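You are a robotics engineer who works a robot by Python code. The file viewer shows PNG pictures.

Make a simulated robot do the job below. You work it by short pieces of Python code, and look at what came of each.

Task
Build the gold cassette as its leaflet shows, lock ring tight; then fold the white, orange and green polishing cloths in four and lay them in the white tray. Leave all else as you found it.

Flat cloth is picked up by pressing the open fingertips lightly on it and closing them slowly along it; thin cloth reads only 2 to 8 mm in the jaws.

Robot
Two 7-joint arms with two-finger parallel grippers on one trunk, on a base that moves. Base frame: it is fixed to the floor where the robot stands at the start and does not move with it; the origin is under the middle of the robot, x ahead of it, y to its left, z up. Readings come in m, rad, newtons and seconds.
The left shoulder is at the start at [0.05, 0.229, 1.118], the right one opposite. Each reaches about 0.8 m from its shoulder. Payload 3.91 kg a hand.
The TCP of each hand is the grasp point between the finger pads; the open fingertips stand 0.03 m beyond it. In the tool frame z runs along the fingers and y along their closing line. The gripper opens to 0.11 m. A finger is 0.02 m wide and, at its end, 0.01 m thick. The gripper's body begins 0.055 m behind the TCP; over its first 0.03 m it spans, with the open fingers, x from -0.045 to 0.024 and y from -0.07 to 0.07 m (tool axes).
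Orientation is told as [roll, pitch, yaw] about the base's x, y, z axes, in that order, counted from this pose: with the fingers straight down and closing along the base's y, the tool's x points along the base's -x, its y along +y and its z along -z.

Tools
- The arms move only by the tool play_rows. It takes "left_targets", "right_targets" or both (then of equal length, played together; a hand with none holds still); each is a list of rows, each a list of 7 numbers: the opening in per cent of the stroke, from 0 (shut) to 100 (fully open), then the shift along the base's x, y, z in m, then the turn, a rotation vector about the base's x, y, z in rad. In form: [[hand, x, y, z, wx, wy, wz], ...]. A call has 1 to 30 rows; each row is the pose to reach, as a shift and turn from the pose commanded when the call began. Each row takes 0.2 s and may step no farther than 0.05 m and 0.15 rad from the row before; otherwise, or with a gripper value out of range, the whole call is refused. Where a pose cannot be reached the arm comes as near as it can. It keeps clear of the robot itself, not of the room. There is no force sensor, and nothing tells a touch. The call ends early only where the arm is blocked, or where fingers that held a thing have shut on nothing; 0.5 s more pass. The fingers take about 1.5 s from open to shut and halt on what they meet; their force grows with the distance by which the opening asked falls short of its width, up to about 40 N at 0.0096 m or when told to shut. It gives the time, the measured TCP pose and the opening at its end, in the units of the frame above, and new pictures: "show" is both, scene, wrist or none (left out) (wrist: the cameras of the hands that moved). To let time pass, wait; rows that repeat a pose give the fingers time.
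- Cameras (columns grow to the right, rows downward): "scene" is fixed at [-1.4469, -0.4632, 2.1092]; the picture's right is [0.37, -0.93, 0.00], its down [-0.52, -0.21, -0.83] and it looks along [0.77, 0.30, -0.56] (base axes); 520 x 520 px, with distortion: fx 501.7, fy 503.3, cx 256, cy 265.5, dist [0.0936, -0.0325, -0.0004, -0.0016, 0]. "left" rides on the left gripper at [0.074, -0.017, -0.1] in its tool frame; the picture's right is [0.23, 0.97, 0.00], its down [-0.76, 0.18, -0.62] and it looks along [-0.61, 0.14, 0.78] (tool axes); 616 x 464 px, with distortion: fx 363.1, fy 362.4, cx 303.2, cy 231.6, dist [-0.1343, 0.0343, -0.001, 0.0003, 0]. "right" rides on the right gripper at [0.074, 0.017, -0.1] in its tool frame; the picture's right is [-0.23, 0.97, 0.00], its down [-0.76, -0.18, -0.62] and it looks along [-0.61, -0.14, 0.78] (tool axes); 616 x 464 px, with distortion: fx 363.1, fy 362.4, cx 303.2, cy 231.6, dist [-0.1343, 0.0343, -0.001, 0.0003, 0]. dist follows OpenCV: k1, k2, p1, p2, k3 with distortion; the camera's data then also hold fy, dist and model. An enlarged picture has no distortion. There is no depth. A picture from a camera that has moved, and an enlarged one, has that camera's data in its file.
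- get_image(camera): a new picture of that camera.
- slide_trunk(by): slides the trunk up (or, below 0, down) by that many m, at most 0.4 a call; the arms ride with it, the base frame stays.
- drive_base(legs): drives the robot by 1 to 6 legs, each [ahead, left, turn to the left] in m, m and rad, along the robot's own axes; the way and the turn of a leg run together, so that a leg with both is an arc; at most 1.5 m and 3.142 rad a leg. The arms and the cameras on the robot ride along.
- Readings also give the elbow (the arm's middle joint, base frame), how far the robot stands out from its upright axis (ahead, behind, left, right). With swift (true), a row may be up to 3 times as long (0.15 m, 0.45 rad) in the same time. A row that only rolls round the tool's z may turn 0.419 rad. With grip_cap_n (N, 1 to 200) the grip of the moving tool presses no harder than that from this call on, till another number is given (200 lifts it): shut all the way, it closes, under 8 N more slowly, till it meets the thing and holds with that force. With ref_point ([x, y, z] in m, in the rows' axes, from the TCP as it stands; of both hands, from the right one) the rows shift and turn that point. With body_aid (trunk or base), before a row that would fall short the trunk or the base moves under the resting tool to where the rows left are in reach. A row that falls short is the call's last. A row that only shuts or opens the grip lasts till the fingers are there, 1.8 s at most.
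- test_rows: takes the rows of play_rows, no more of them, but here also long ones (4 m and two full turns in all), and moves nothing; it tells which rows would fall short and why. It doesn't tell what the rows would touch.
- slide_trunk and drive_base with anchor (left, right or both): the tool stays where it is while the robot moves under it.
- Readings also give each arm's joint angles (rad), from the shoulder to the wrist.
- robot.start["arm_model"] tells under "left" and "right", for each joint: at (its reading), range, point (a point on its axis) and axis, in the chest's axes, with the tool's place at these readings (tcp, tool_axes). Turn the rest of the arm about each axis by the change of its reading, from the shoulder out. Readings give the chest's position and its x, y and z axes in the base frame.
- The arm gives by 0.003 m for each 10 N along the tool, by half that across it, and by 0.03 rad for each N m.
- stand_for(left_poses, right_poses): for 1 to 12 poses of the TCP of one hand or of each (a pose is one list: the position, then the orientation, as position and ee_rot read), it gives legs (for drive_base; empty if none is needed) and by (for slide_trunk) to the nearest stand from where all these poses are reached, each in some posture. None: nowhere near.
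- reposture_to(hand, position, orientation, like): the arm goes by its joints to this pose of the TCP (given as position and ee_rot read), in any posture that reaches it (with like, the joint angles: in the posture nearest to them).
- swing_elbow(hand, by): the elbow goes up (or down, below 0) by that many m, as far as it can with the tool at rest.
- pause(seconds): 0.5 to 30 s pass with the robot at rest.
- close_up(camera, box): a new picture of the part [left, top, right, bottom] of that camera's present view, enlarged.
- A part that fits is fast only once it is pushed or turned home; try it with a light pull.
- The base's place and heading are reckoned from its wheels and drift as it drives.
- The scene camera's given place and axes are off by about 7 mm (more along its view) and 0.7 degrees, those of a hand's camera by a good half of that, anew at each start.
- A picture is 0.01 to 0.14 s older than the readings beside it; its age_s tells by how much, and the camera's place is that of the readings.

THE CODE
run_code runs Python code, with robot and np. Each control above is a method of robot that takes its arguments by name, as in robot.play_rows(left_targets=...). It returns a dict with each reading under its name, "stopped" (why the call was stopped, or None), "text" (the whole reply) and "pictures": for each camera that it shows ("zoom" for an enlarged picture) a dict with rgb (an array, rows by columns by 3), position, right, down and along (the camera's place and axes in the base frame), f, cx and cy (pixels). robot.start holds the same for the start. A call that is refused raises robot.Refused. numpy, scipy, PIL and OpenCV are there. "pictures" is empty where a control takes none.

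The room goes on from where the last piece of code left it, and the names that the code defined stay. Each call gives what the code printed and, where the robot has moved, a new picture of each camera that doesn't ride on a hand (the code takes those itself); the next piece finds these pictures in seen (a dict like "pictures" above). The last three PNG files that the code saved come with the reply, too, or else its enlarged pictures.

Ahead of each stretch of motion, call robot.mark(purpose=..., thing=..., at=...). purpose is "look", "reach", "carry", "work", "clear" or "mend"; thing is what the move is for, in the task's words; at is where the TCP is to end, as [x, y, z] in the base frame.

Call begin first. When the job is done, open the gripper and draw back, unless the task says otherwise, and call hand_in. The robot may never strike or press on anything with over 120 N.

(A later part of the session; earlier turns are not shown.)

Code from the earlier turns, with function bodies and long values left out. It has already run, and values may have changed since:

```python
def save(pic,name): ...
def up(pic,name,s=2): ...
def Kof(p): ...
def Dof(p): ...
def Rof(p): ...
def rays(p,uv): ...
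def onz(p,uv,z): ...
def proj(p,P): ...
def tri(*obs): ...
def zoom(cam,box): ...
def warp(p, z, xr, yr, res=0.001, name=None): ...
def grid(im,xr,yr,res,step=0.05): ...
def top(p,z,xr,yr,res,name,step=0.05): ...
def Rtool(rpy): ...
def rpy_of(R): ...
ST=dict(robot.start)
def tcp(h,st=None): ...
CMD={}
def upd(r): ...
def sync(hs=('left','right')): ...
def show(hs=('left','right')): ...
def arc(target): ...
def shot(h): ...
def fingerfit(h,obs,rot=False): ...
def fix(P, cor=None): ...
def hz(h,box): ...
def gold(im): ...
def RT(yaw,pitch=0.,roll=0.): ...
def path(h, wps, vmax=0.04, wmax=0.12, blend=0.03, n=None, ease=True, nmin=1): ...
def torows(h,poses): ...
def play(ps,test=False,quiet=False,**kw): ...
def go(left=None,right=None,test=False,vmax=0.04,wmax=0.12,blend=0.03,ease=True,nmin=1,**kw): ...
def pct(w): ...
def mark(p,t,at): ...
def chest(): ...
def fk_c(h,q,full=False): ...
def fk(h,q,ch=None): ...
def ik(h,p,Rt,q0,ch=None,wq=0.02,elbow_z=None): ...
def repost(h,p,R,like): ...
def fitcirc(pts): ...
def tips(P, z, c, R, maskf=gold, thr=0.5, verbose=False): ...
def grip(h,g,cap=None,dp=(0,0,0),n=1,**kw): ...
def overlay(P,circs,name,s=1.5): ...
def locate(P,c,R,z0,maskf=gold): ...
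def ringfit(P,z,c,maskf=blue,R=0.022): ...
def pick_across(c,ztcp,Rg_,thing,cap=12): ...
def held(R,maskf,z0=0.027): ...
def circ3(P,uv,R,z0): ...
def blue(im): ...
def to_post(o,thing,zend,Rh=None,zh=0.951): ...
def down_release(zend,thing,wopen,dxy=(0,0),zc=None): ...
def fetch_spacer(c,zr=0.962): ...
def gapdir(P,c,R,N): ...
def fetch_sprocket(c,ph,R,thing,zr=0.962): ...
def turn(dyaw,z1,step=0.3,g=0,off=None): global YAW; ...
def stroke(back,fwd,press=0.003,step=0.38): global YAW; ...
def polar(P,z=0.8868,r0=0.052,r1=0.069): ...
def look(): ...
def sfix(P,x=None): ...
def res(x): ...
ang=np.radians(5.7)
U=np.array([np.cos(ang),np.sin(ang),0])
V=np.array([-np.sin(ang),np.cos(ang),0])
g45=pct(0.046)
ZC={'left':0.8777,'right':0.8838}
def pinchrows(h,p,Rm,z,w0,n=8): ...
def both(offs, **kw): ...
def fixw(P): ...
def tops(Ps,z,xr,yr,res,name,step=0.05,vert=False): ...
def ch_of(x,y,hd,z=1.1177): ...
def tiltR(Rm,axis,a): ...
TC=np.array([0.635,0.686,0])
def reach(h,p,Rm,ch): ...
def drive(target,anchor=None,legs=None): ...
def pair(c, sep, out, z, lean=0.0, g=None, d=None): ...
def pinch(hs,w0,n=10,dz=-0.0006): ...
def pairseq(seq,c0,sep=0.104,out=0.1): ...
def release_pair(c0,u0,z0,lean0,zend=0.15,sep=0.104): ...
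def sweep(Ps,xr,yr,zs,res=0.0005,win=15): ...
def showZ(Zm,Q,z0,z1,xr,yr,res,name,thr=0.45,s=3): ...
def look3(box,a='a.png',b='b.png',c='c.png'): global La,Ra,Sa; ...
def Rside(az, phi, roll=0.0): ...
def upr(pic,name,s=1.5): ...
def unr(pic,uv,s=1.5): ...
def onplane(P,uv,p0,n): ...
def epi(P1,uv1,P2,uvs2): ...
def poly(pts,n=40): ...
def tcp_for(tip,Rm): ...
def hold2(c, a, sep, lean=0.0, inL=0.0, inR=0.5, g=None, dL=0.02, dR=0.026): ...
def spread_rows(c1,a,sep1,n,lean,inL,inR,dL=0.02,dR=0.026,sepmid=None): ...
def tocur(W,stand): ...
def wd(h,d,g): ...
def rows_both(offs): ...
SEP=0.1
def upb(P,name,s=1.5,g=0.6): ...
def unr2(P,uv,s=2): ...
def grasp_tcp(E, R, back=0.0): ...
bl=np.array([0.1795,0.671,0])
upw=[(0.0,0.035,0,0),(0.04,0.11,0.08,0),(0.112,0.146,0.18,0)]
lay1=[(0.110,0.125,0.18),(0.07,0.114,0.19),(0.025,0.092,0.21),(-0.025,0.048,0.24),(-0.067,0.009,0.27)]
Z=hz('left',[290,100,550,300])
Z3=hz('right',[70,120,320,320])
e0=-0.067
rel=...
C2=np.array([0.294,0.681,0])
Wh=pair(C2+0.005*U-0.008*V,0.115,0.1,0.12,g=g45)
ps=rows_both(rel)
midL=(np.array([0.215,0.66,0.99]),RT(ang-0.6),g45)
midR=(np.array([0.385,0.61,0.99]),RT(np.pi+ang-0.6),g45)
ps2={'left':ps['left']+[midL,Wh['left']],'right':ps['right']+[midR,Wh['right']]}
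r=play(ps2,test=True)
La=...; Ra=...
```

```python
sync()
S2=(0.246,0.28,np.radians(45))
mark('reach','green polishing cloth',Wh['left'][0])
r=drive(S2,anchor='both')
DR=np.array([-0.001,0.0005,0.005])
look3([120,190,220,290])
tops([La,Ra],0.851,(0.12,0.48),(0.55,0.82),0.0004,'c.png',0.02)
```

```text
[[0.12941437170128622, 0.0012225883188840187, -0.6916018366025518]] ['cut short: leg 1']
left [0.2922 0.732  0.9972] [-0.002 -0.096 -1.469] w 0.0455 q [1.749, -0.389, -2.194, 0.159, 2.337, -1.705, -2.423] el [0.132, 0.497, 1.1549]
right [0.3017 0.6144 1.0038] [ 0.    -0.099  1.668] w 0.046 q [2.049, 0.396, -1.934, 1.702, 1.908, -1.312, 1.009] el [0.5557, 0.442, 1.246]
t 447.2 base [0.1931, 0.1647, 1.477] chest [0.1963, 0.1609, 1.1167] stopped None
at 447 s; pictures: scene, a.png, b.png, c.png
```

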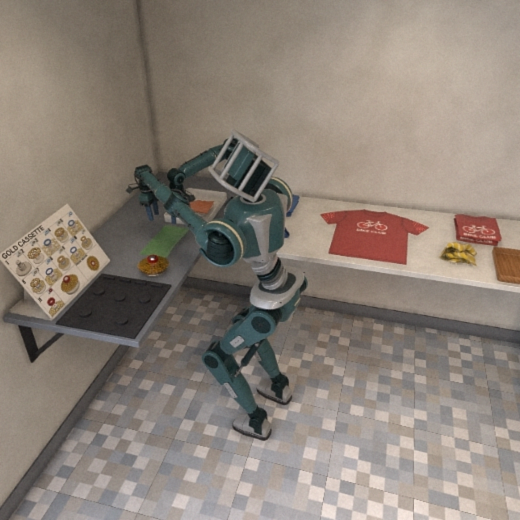

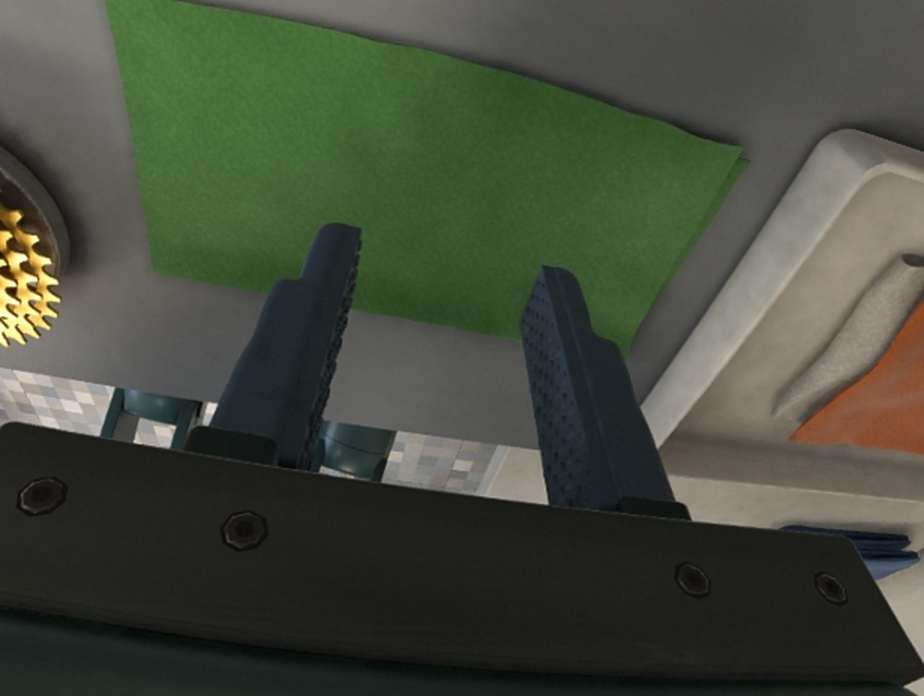

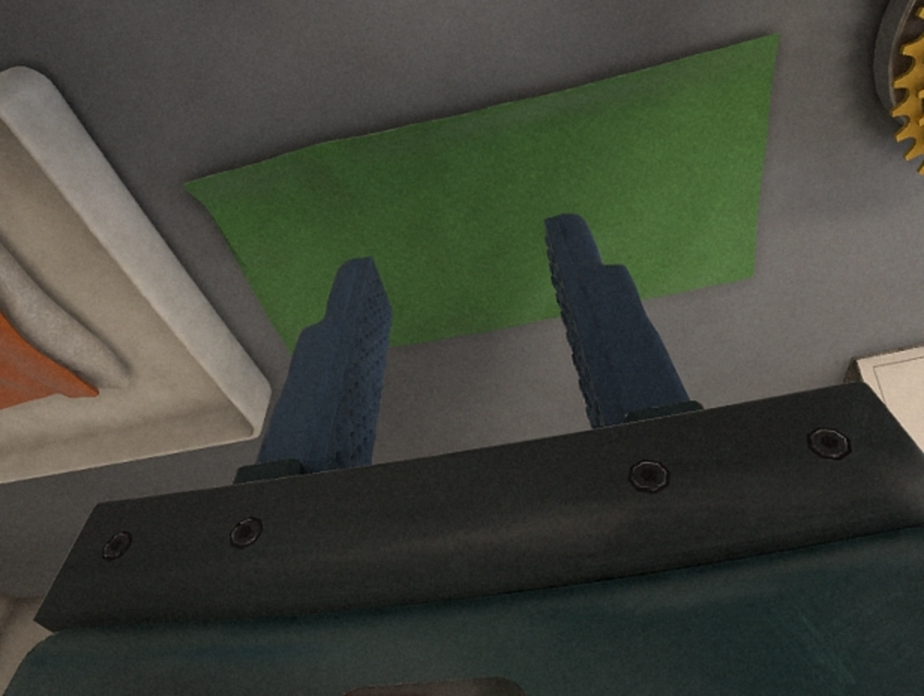

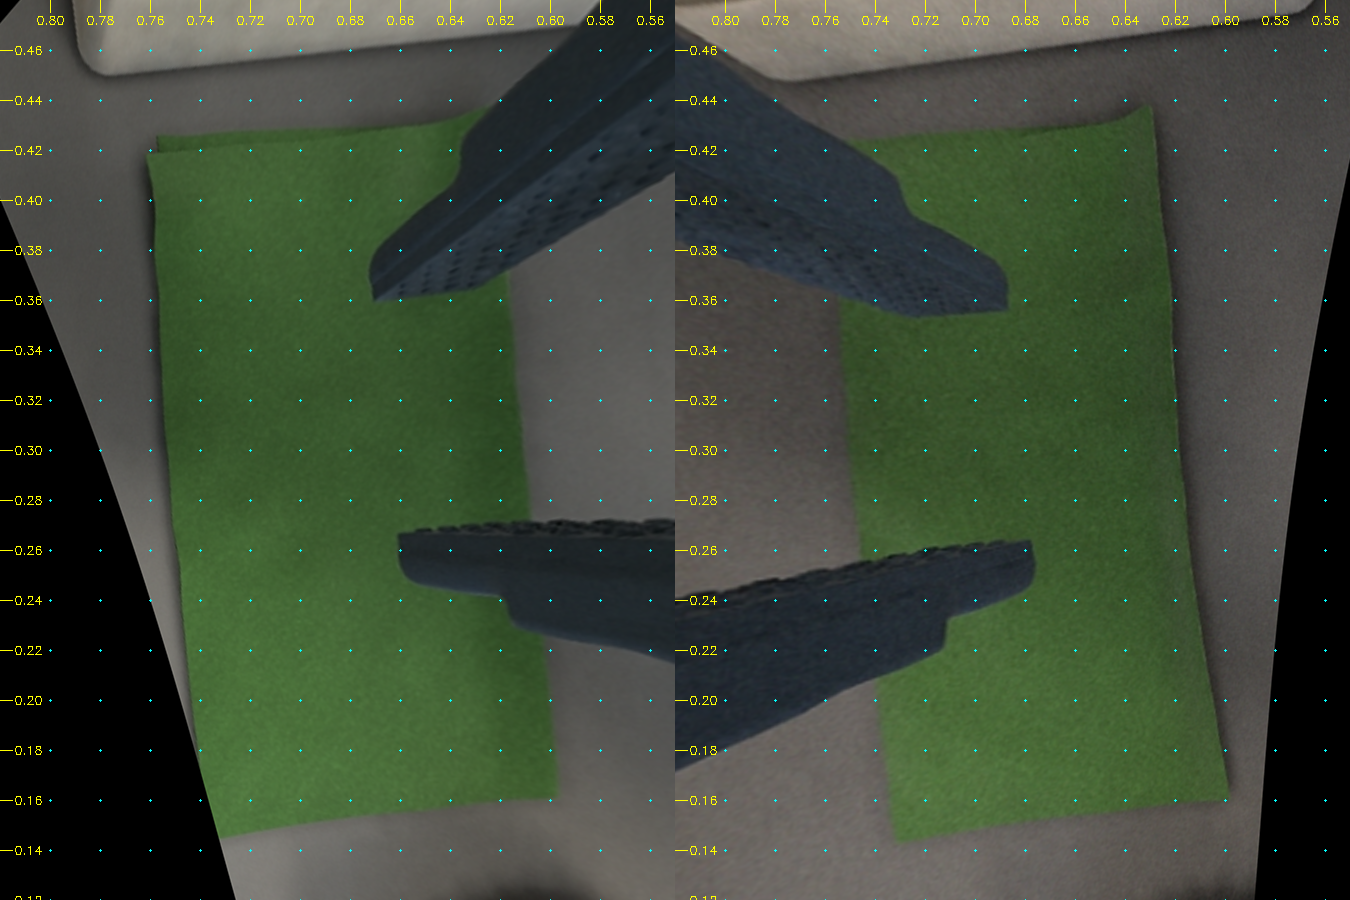

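```python
pl1=CMD['left'][0]-0.025*V-0.02*U+[0,0,-0.025];pr1=CMD['right'][0]-0.025*V+0.012*U+[0,0,-0.025]
Rl1=tiltR(CMD['left'][1],U,0.08)
mark('reach','green polishing cloth',pl1)
go([(pl1,Rl1,g45)],[(pr1,None,g45)],vmax=0.025)
r=drive(S2,anchor='both')
look3([120,190,220,290])
tops([La,Ra],0.851,(0.12,0.48),(0.55,0.82),0.0004,'c.png',0.02)
```

```text
NOTE ["left joints allow a turn about the tool's z of: [0.873, -5.236]", "right joints allow a turn about the tool's z of: [2.269, -4.014]"]
left [0.2747 0.7049 0.9725] err mm [-0.0819 -0.2372  0.3   ] rot err [-0.0001  0.0012  0.001 ] w 0.0455 q [1.899, -0.08, -2.072, 0.916, 2.171, -1.396, -2.091] t 448.4
right [0.3165 0.591  0.9789] err mm [0.3763 0.2846 0.1   ] rot err [0.002  0.0002 0.    ] w 0.046 q [2.04, 0.466, -1.969, 1.838, 1.848, -1.26, 1.072] t 448.4
[[0.12941437170128622, 0.0012225883188840187, -0.6916018366025518]] []
left [0.2657 0.7041 0.9726] [ 0.002 -0.016 -1.459] w 0.0455 q [2.618, 1.176, -2.562, 2.311, 1.854, -1.353, -1.342] el [-0.0298, 0.7228, 1.2198]
right [0.3087 0.5902 0.979 ] [-0.003 -0.1    1.688] w 0.046 q [2.007, -0.279, -1.698, 1.642, 1.899, -1.255, 0.976] el [0.5569, 0.415, 1.2381]
t 454.4 base [0.247, 0.2721, 0.802] chest [0.2473, 0.2747, 1.1166] stopped None
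at 454 s; pictures: scene, a.png, b.png, c.png
```

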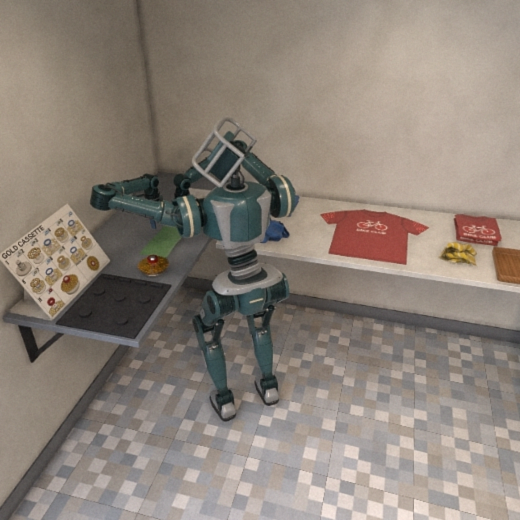

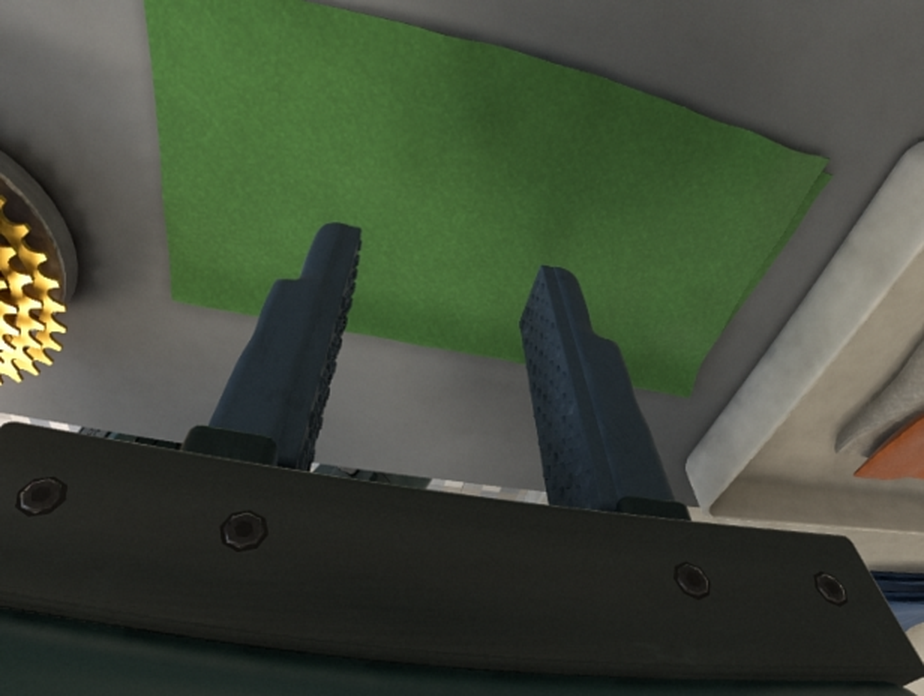

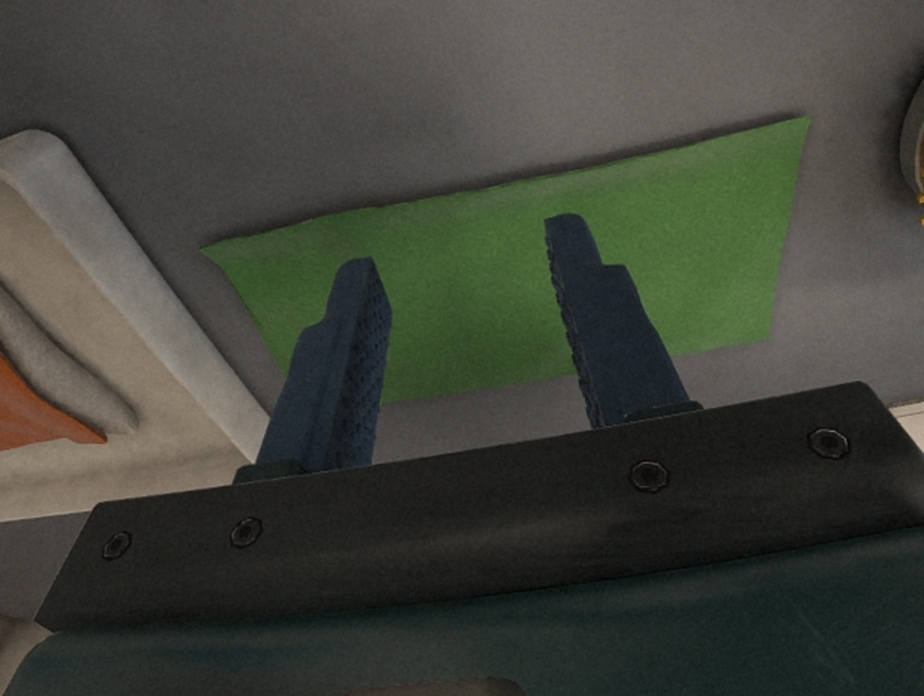

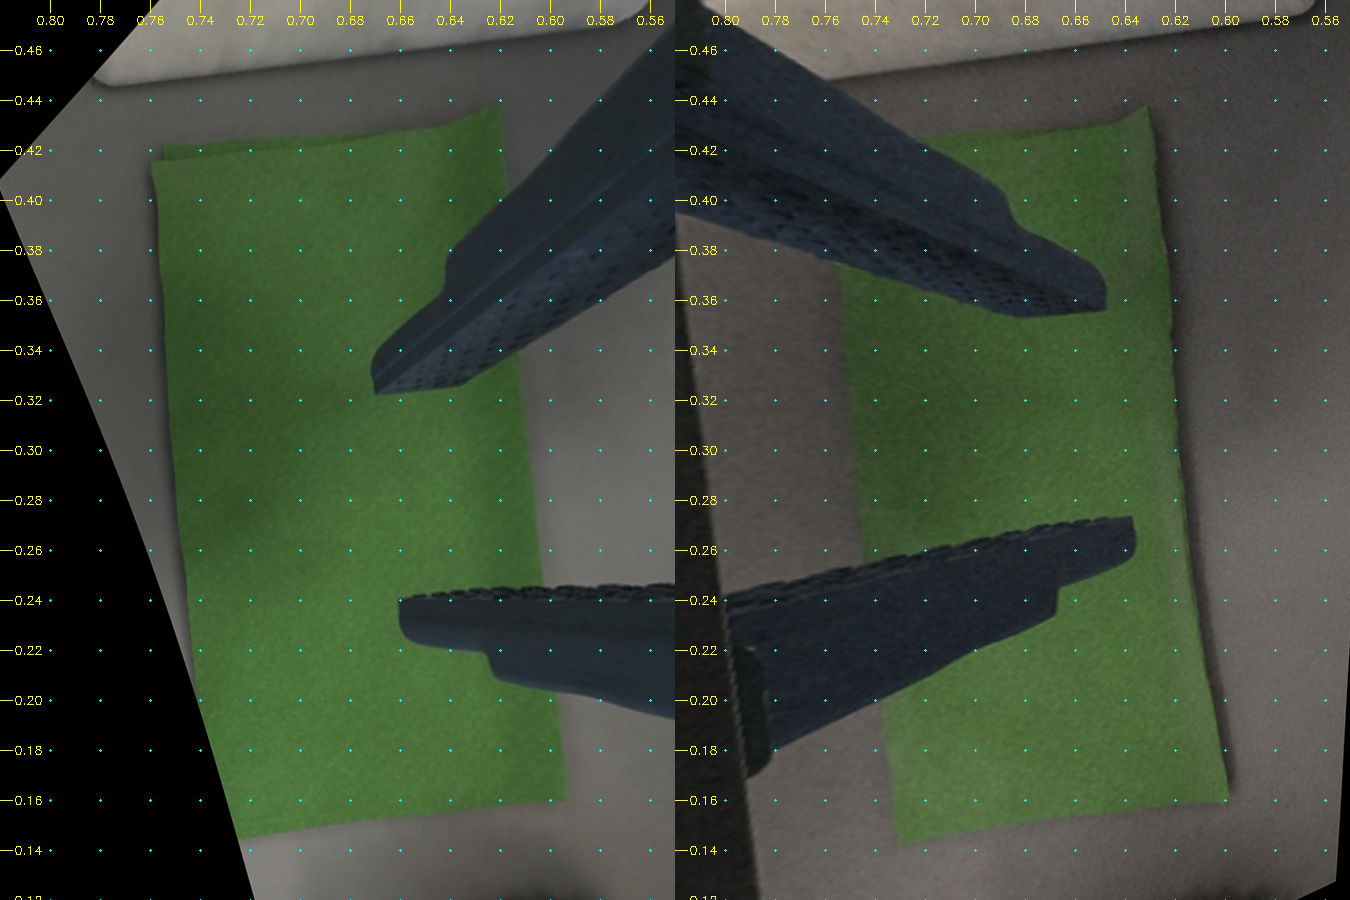

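```python
C2=np.array([0.292,0.6805,0]);TO=TC-0.007*V+np.array([-0.006,0,0])
Lw,Rw=pairseq([(0,0.045,0,g45),(0,0.012,0,g45),(0,0.0,0,g45)],C2,sep=SEP)
L1_,R1_=pairseq([(0.003,0.045,0,0),(0.01,0.12,0,0),(0.06,0.195,-0.1,0)],C2,sep=SEP)
L2_,R2_=pairseq([(-0.12,0.21,-0.3,0),(0.04,0.205,-0.48,0),(0.10,0.19,-0.55,0),(0.104,0.152,-0.55,0),(0.03,0.092,-0.47,0),(-0.036,0.037,-0.38,0),(-0.07,0.03,-0.3,0)],TO,sep=SEP)
r=play({'left':Lw+L1_+L2_,'right':Rw+R1_+R2_},test=True)
for h,W in (('left',Lw+L1_+L2_),('right',Rw+R1_+R2_)):
    q=ST[h+'_joint angles']
    for i,(p,Rm,g) in enumerate(W):
        q,e,er=ik(h,p,Rm,q)
        if i in (2,5,8,11): print('  ',h,i,np.round(p,3),np.round(q,2),round(e,4),round(er,3))
```

```text
every row is in reach
   left 2 [0.287 0.733 0.878] [ 2.25  1.08 -2.57  2.13  1.76 -1.09 -1.45] 0.0 0.0
   left 5 [0.343 0.739 1.072] [ 2.54  0.96 -2.3   1.93  2.17 -1.42 -1.53] 0.0 0.0
   left 8 [0.708 0.74  1.063] [ 1.95  0.09 -2.02  0.83  2.27 -1.   -1.7 ] 0.0 0.0
   left 11 [0.578 0.727 0.912] [ 1.97  0.38 -2.28  1.5   2.09 -0.7  -1.47] 0.0 0.0
   right 2 [0.296 0.628 0.884] [ 1.7  -0.4  -1.81  1.45  1.65 -1.25  0.97] 0.0 0.0
   right 5 [0.353 0.634 1.079] [ 2.02 -0.27 -1.49  1.37  1.86 -1.61  0.78] 0.0 0.0
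   right 8 [0.718 0.635 1.069] [ 1.99  0.25 -1.83  1.35  1.44 -1.52  0.17] 0.0 0.0
   right 11 [0.587 0.622 0.919] [ 1.77  0.14 -1.87  1.61  1.38 -1.42  0.6 ] 0.0 0.0
at 454 s; pictures: scene
```

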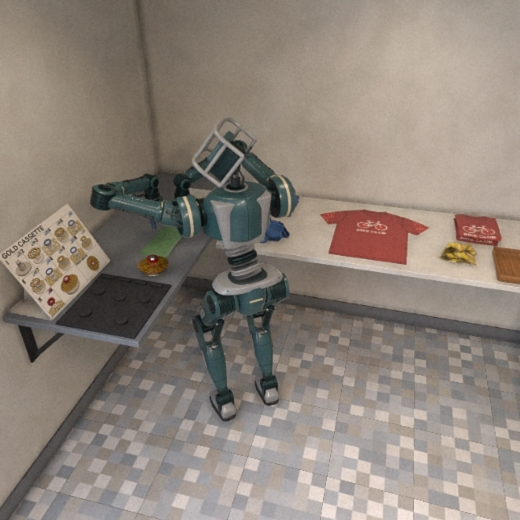

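```python
mark('reach','green polishing cloth',Lw[-1][0])
go(Lw,Rw,vmax=0.025,blend=0.012)
La=shot('left');Ra=shot('right');up(La,'a.png',1.2);up(Ra,'b.png',1.2)
```

```text
NOTE ["left joints allow a turn about the tool's z of: [1.571, -4.363]", "right joints allow a turn about the tool's z of: [1.92, -3.84]"]
left [0.2871 0.733  0.88  ] err mm [ 0.3635 -0.233   2.4499] rot err [0.002  0.0002 0.0013] w 0.0456 q [2.021, 1.194, -2.264, 2.126, 1.67, -1.241, -1.426] t 455.9
right [0.2955 0.6281 0.885 ] err mm [-0.7635 -0.167   1.3499] rot err [ 0.0012 -0.0019 -0.0005] w 0.046 q [1.737, -0.412, -1.827, 1.445, 1.684, -1.216, 0.963] t 455.9
at 456 s; pictures: scene, a.png, b.png
```

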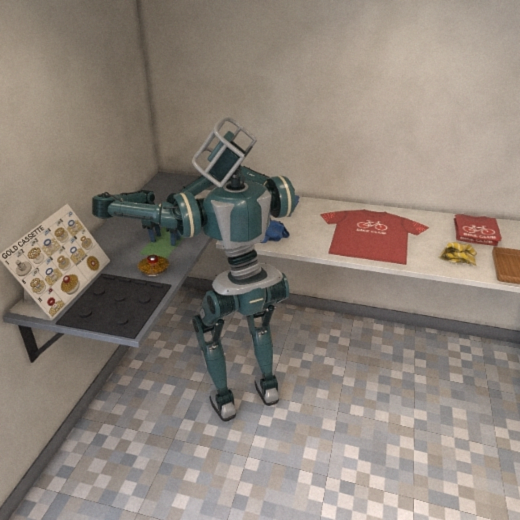

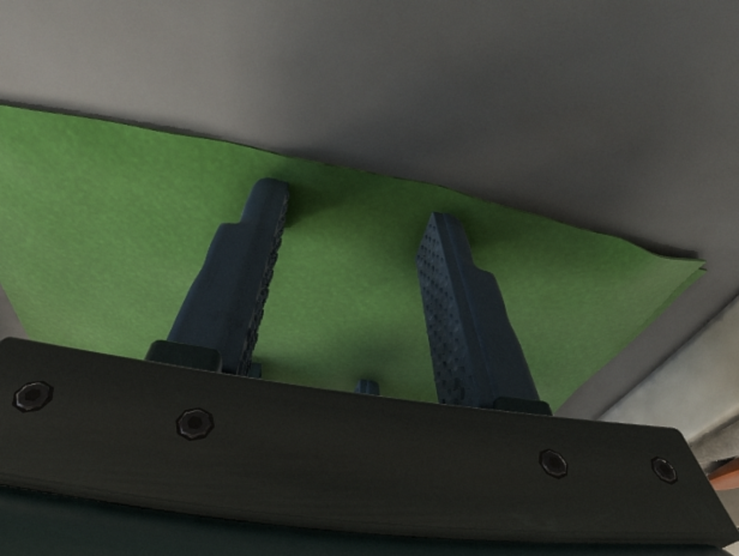

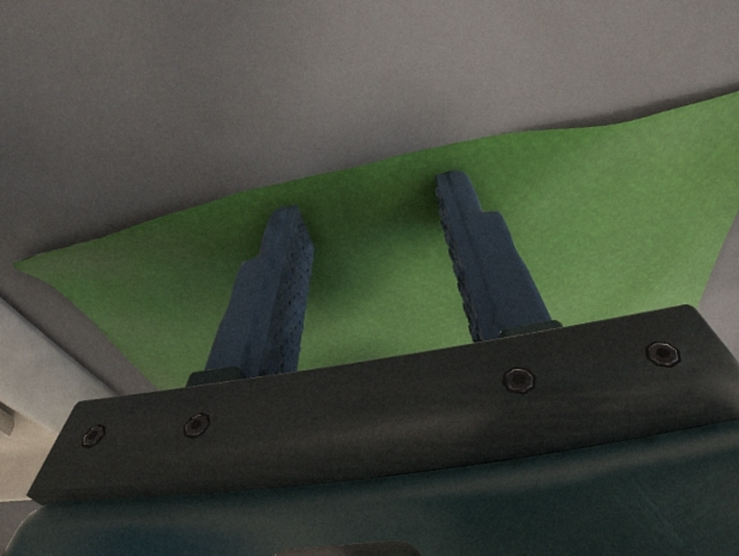

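```python
mark('work','green polishing cloth',CMD['left'][0])
play({h:[(CMD[h][0]+[0,0,-0.0002],CMD[h][1],pct(w)) for w in (0.023,0.0)] for h in ('left','right')})
go(L1_[:1],R1_[:1],vmax=0.025)
look3([130,190,210,270])
```

```text
NOTE ["left joints allow a turn about the tool's z of: [1.571, -4.363]", "right joints allow a turn about the tool's z of: [1.92, -3.84]"]
left [0.2877 0.7327 0.88  ] err mm [ 0.9635 -0.533   2.6499] rot err [ 0.001   0.0001 -0.0017] w 0.0047 q [1.995, 1.201, -2.229, 2.126, 1.667, -1.257, -1.429] t 461.9
right [0.2966 0.6287 0.8853] err mm [0.3365 0.433  1.8499] rot err [0.0007 0.0031 0.    ] w 0.0047 q [1.735, -0.407, -1.824, 1.445, 1.684, -1.216, 0.96] t 461.9
NOTE ["left joints allow a turn about the tool's z of: [1.571, -4.363]", "right joints allow a turn about the tool's z of: [2.094, -3.84]"]
left [0.2898 0.7334 0.9222] err mm [ 0.0783 -0.1309 -0.3501] rot err [ 0.001   0.0001 -0.0017] w 0.0031 q [2.012, 1.229, -2.093, 2.135, 1.738, -1.393, -1.429] t 463.6
right [0.2991 0.6288 0.9285] err mm [-0.1486  0.235  -0.1501] rot err [-0.0013  0.0029  0.    ] w 0.0047 q [1.801, -0.377, -1.733, 1.459, 1.737, -1.292, 0.942] t 463.6
at 464 s; pictures: scene, a.png, b.png, c.png
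```

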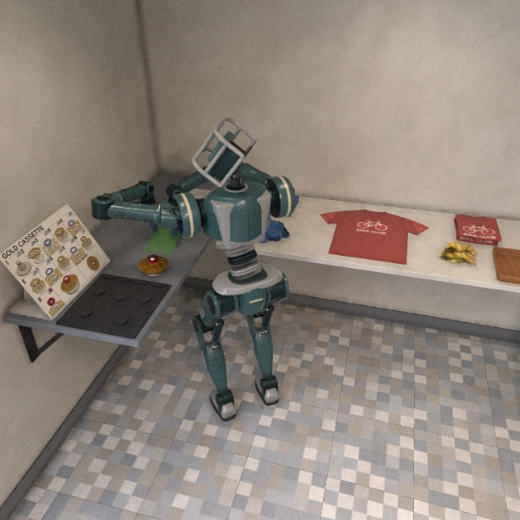

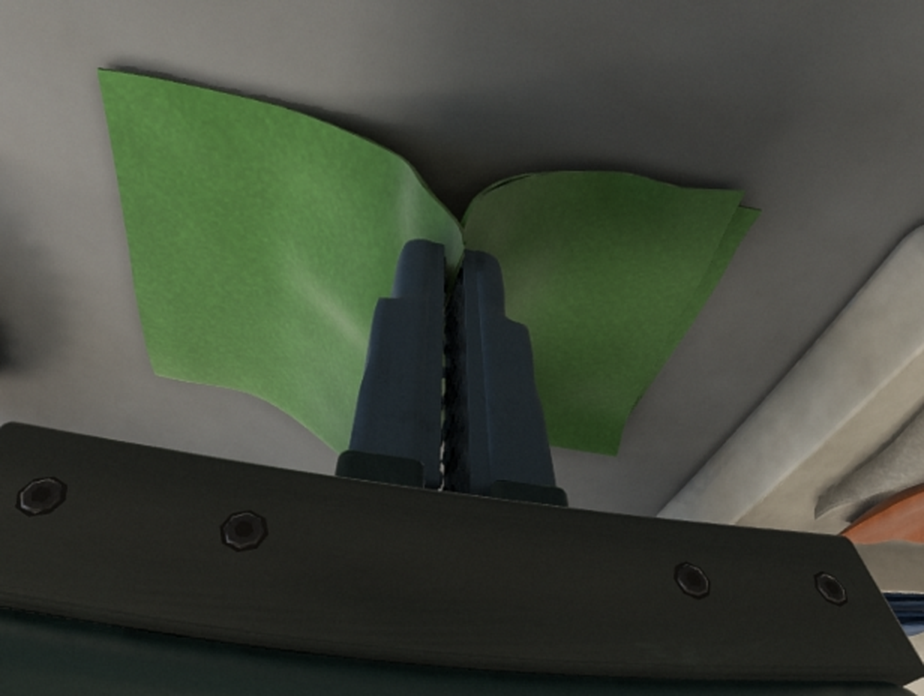

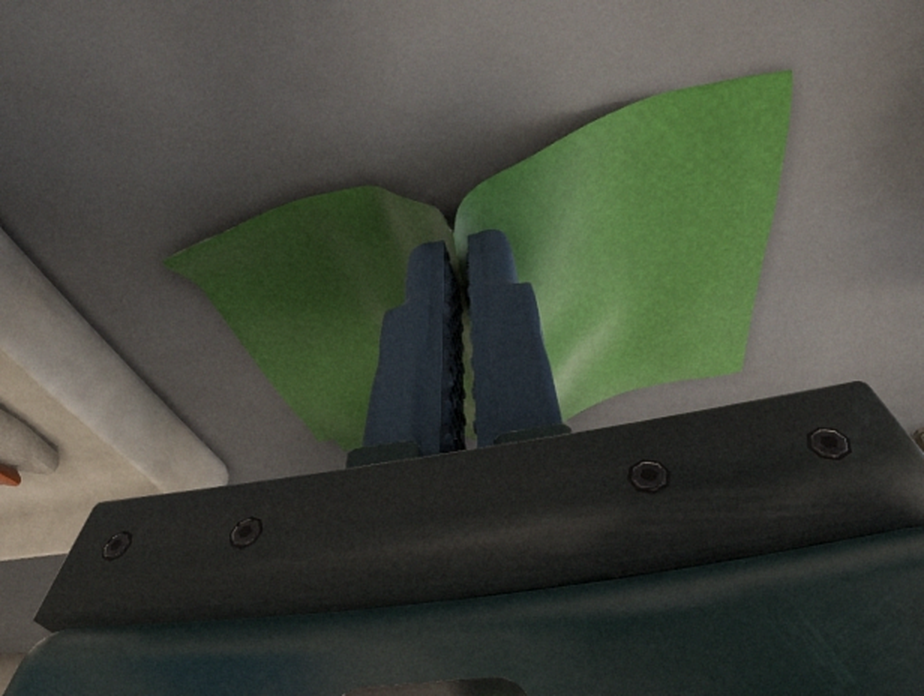

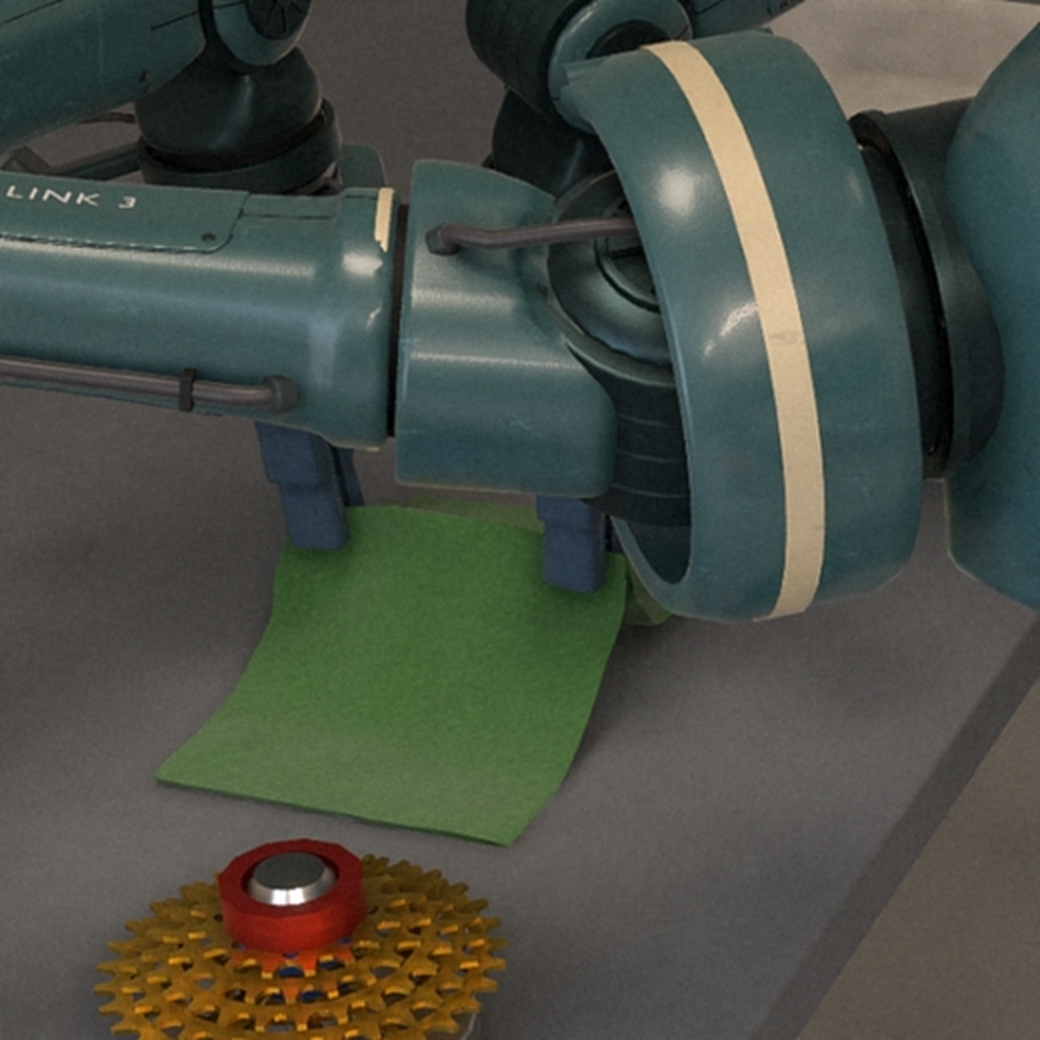

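```python
Z=hz('left',[250,95,370,205]);upb(Z,'a.png',2,g=0.6)
```

```text
at 464 s; pictures: a.png
```

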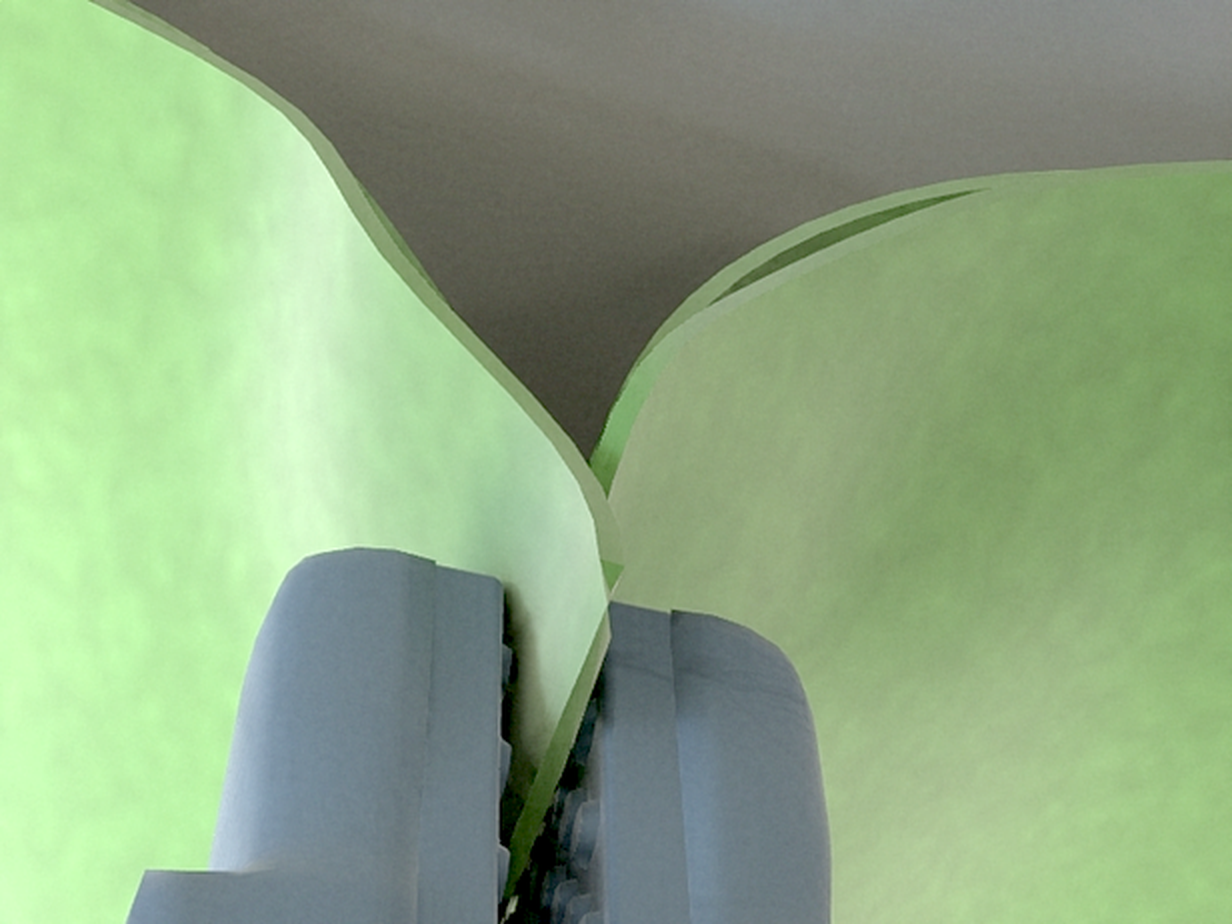

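```python
Lc=L1_[1:]+L2_[:3];Rc=R1_[1:]+R2_[:3]
r=go(Lc,Rc,test=True,vmax=0.033,blend=0.04)
if 'every row' in r['text']:
    mark('carry','green polishing cloth',Lc[-1][0])
    go(Lc,Rc,vmax=0.033,blend=0.04)
    look3([150,150,240,240])
```

```text
every row is in reach
NOTE ["left joints allow a turn about the tool's z of: [1.396, -4.887]", "right joints allow a turn about the tool's z of: [2.793, -3.142]"]
left [0.7079 0.7399 1.0627] err mm [-0.5122 -0.2499 -0.448 ] rot err [ 0.0062  0.0015 -0.0034] w 0.003 q [1.833, 0.127, -1.73, 0.838, 1.955, -1.107, -1.625] t 467.8
right [0.7181 0.6353 1.0693] err mm [0.1609 0.116  0.052 ] rot err [-0.007  -0.0018  0.0003] w 0.0046 q [1.993, 0.244, -1.834, 1.346, 1.445, -1.522, 0.164] t 467.8
at 469 s; pictures: scene, a.png, b.png, c.png
```

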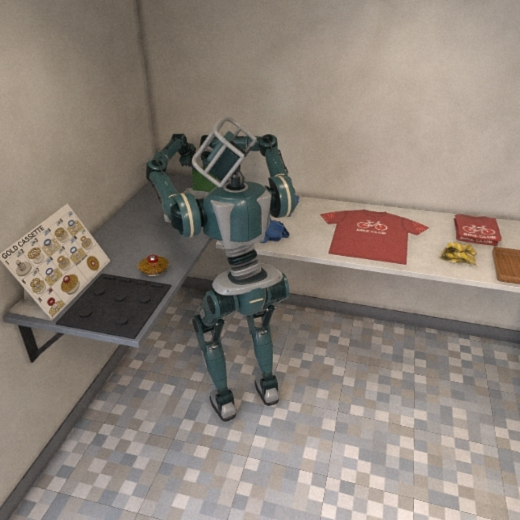

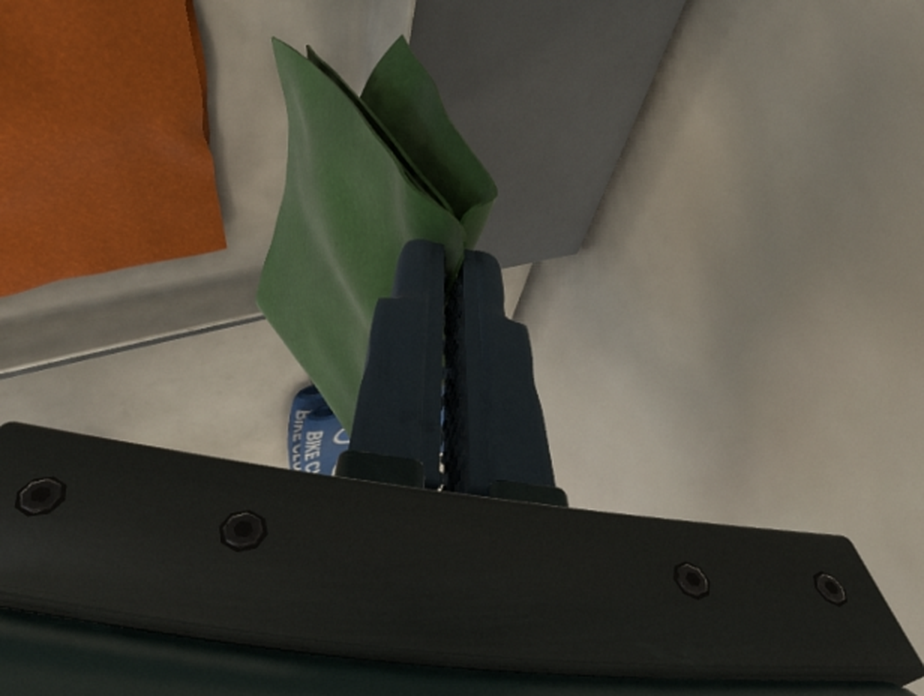

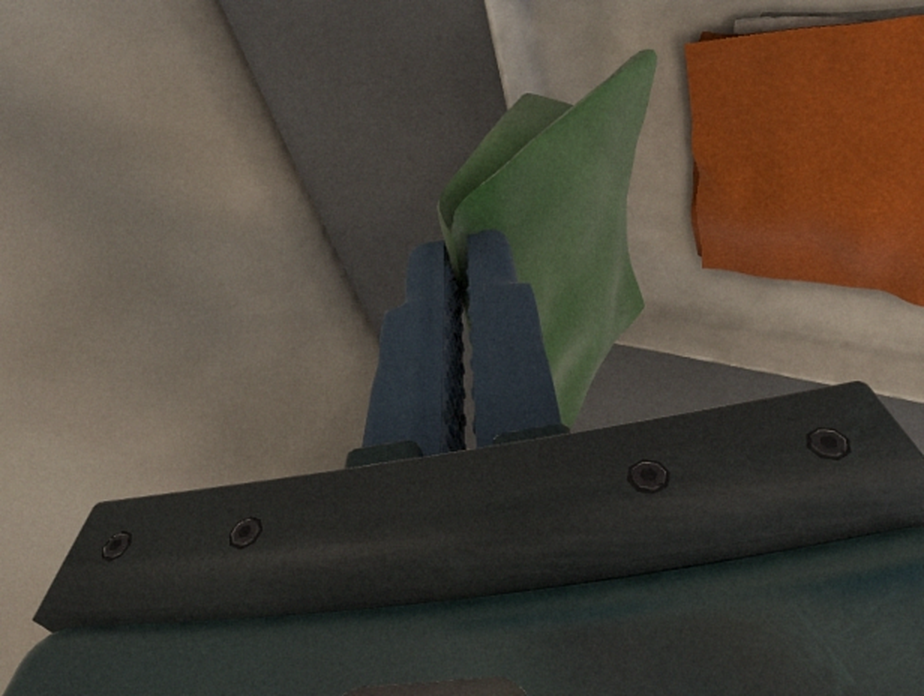

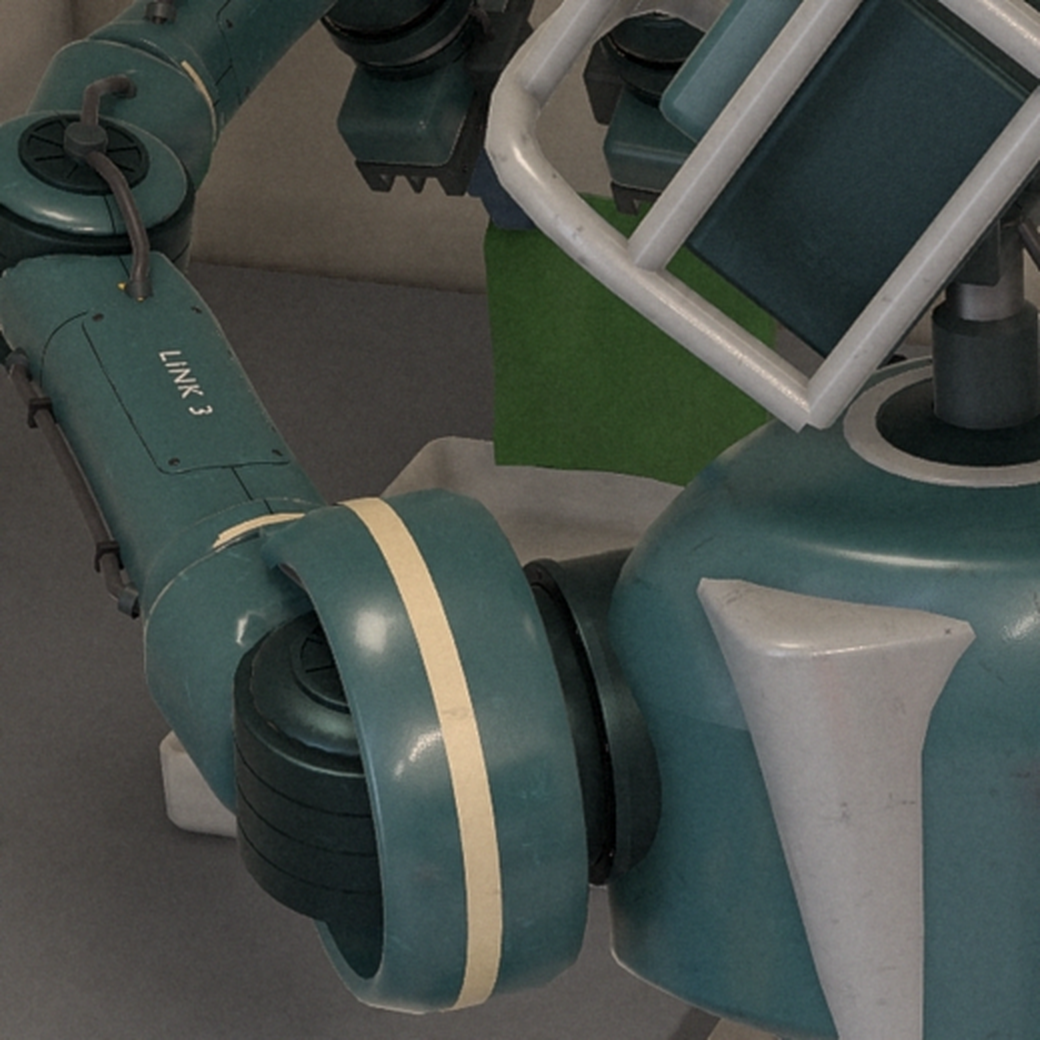

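```python
Lf,Rf=fixw(La),fixw(Ra)
print('green far corner',tri((Lf,np.array([273,37])/1.5),(Rf,np.array([644,310])/1.5)))
print('green near corner',tri((Lf,np.array([257,300])/1.5),(Rf,np.array([650,50])/1.5)))
print('orange near corner',tri((Lf,np.array([227,247])/1.5),(Rf,np.array([686,43])/1.5)))
print('orange far corner',onz(Rf,np.array([702,267])/1.5,0.866))
tops([La,Ra],0.866,(0.55,0.82),(0.56,0.82),0.0004,'c.png',0.02)
Z=hz('left',[165,10,345,180]);upb(Z,'a.png',1.5,g=0.6)
```

```text
green far corner (array([0.7093, 0.7588, 0.9142]), array([0.0019, 0.0019]))
green near corner (array([0.7194, 0.6247, 0.9067]), array([0., 0.]))
orange near corner (array([0.7122, 0.6333, 0.8693]), array([0., 0.]))
orange far corner [0.6864 0.7586 0.866 ]
at 469 s; pictures: c.png, a.png
```

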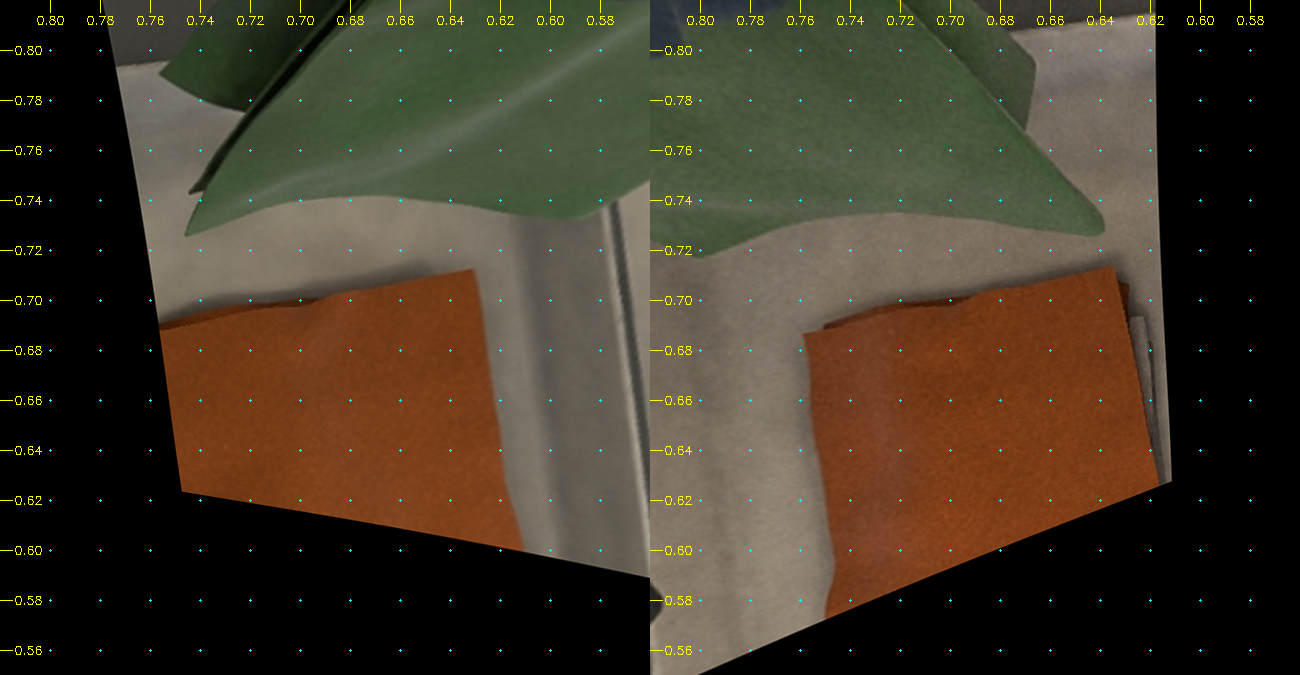

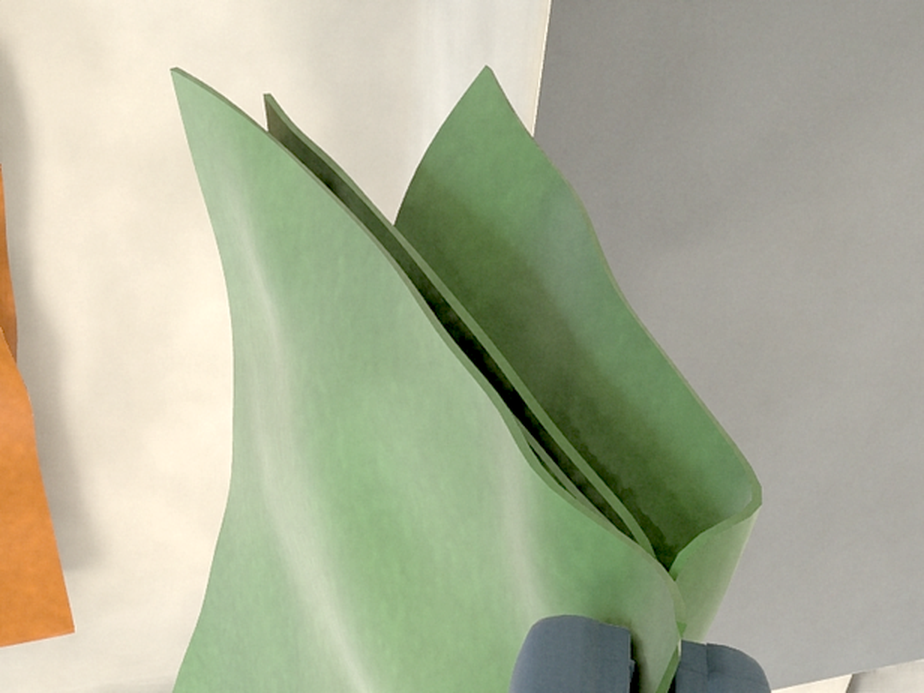

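```python
TG=TO+0.003*V
Lw,Rw=pairseq([(0.09,0.15,-0.55,0),(0.056,0.135,-0.52,0),(0.017,0.101,-0.47,0),(-0.028,0.057,-0.41,0),(-0.05,0.04,-0.38,0)],TG,sep=SEP)
r=go(Lw,Rw,test=True,vmax=0.02)
if 'every row' in r['text']:
    mark('carry','green polishing cloth',Lw[-1][0])
    go(Lw,Rw,vmax=0.018,blend=0.006)
    La=shot('left');Ra=shot('right')
    upb(hz('left',[200,60,520,300]),'a.png',g=0.7);upb(hz('right',[100,80,420,320]),'b.png',g=0.7);upb(hz('left',[390,80,510,170]),'c.png',g=0.7)
```

```text
every row is in reach
NOTE ["left joints allow a turn about the tool's z of: [1.571, -4.712]", "right joints allow a turn about the tool's z of: [2.443, -3.491]"]
left [0.5631 0.7284 0.9159] err mm [-0.2638 -0.2871  0.4792] rot err [ 0.004  -0.002  -0.0013] w 0.003 q [1.798, 0.541, -1.979, 1.562, 1.78, -0.894, -1.344] t 473.1
right [0.5729 0.6241 0.9214] err mm [ 0.0093  0.3789 -0.1208] rot err [-0.0032  0.0023 -0.0022] w 0.0046 q [1.784, 0.108, -1.876, 1.607, 1.407, -1.424, 0.632] t 473.1
at 473 s; pictures: scene, a.png, b.png, c.png
```

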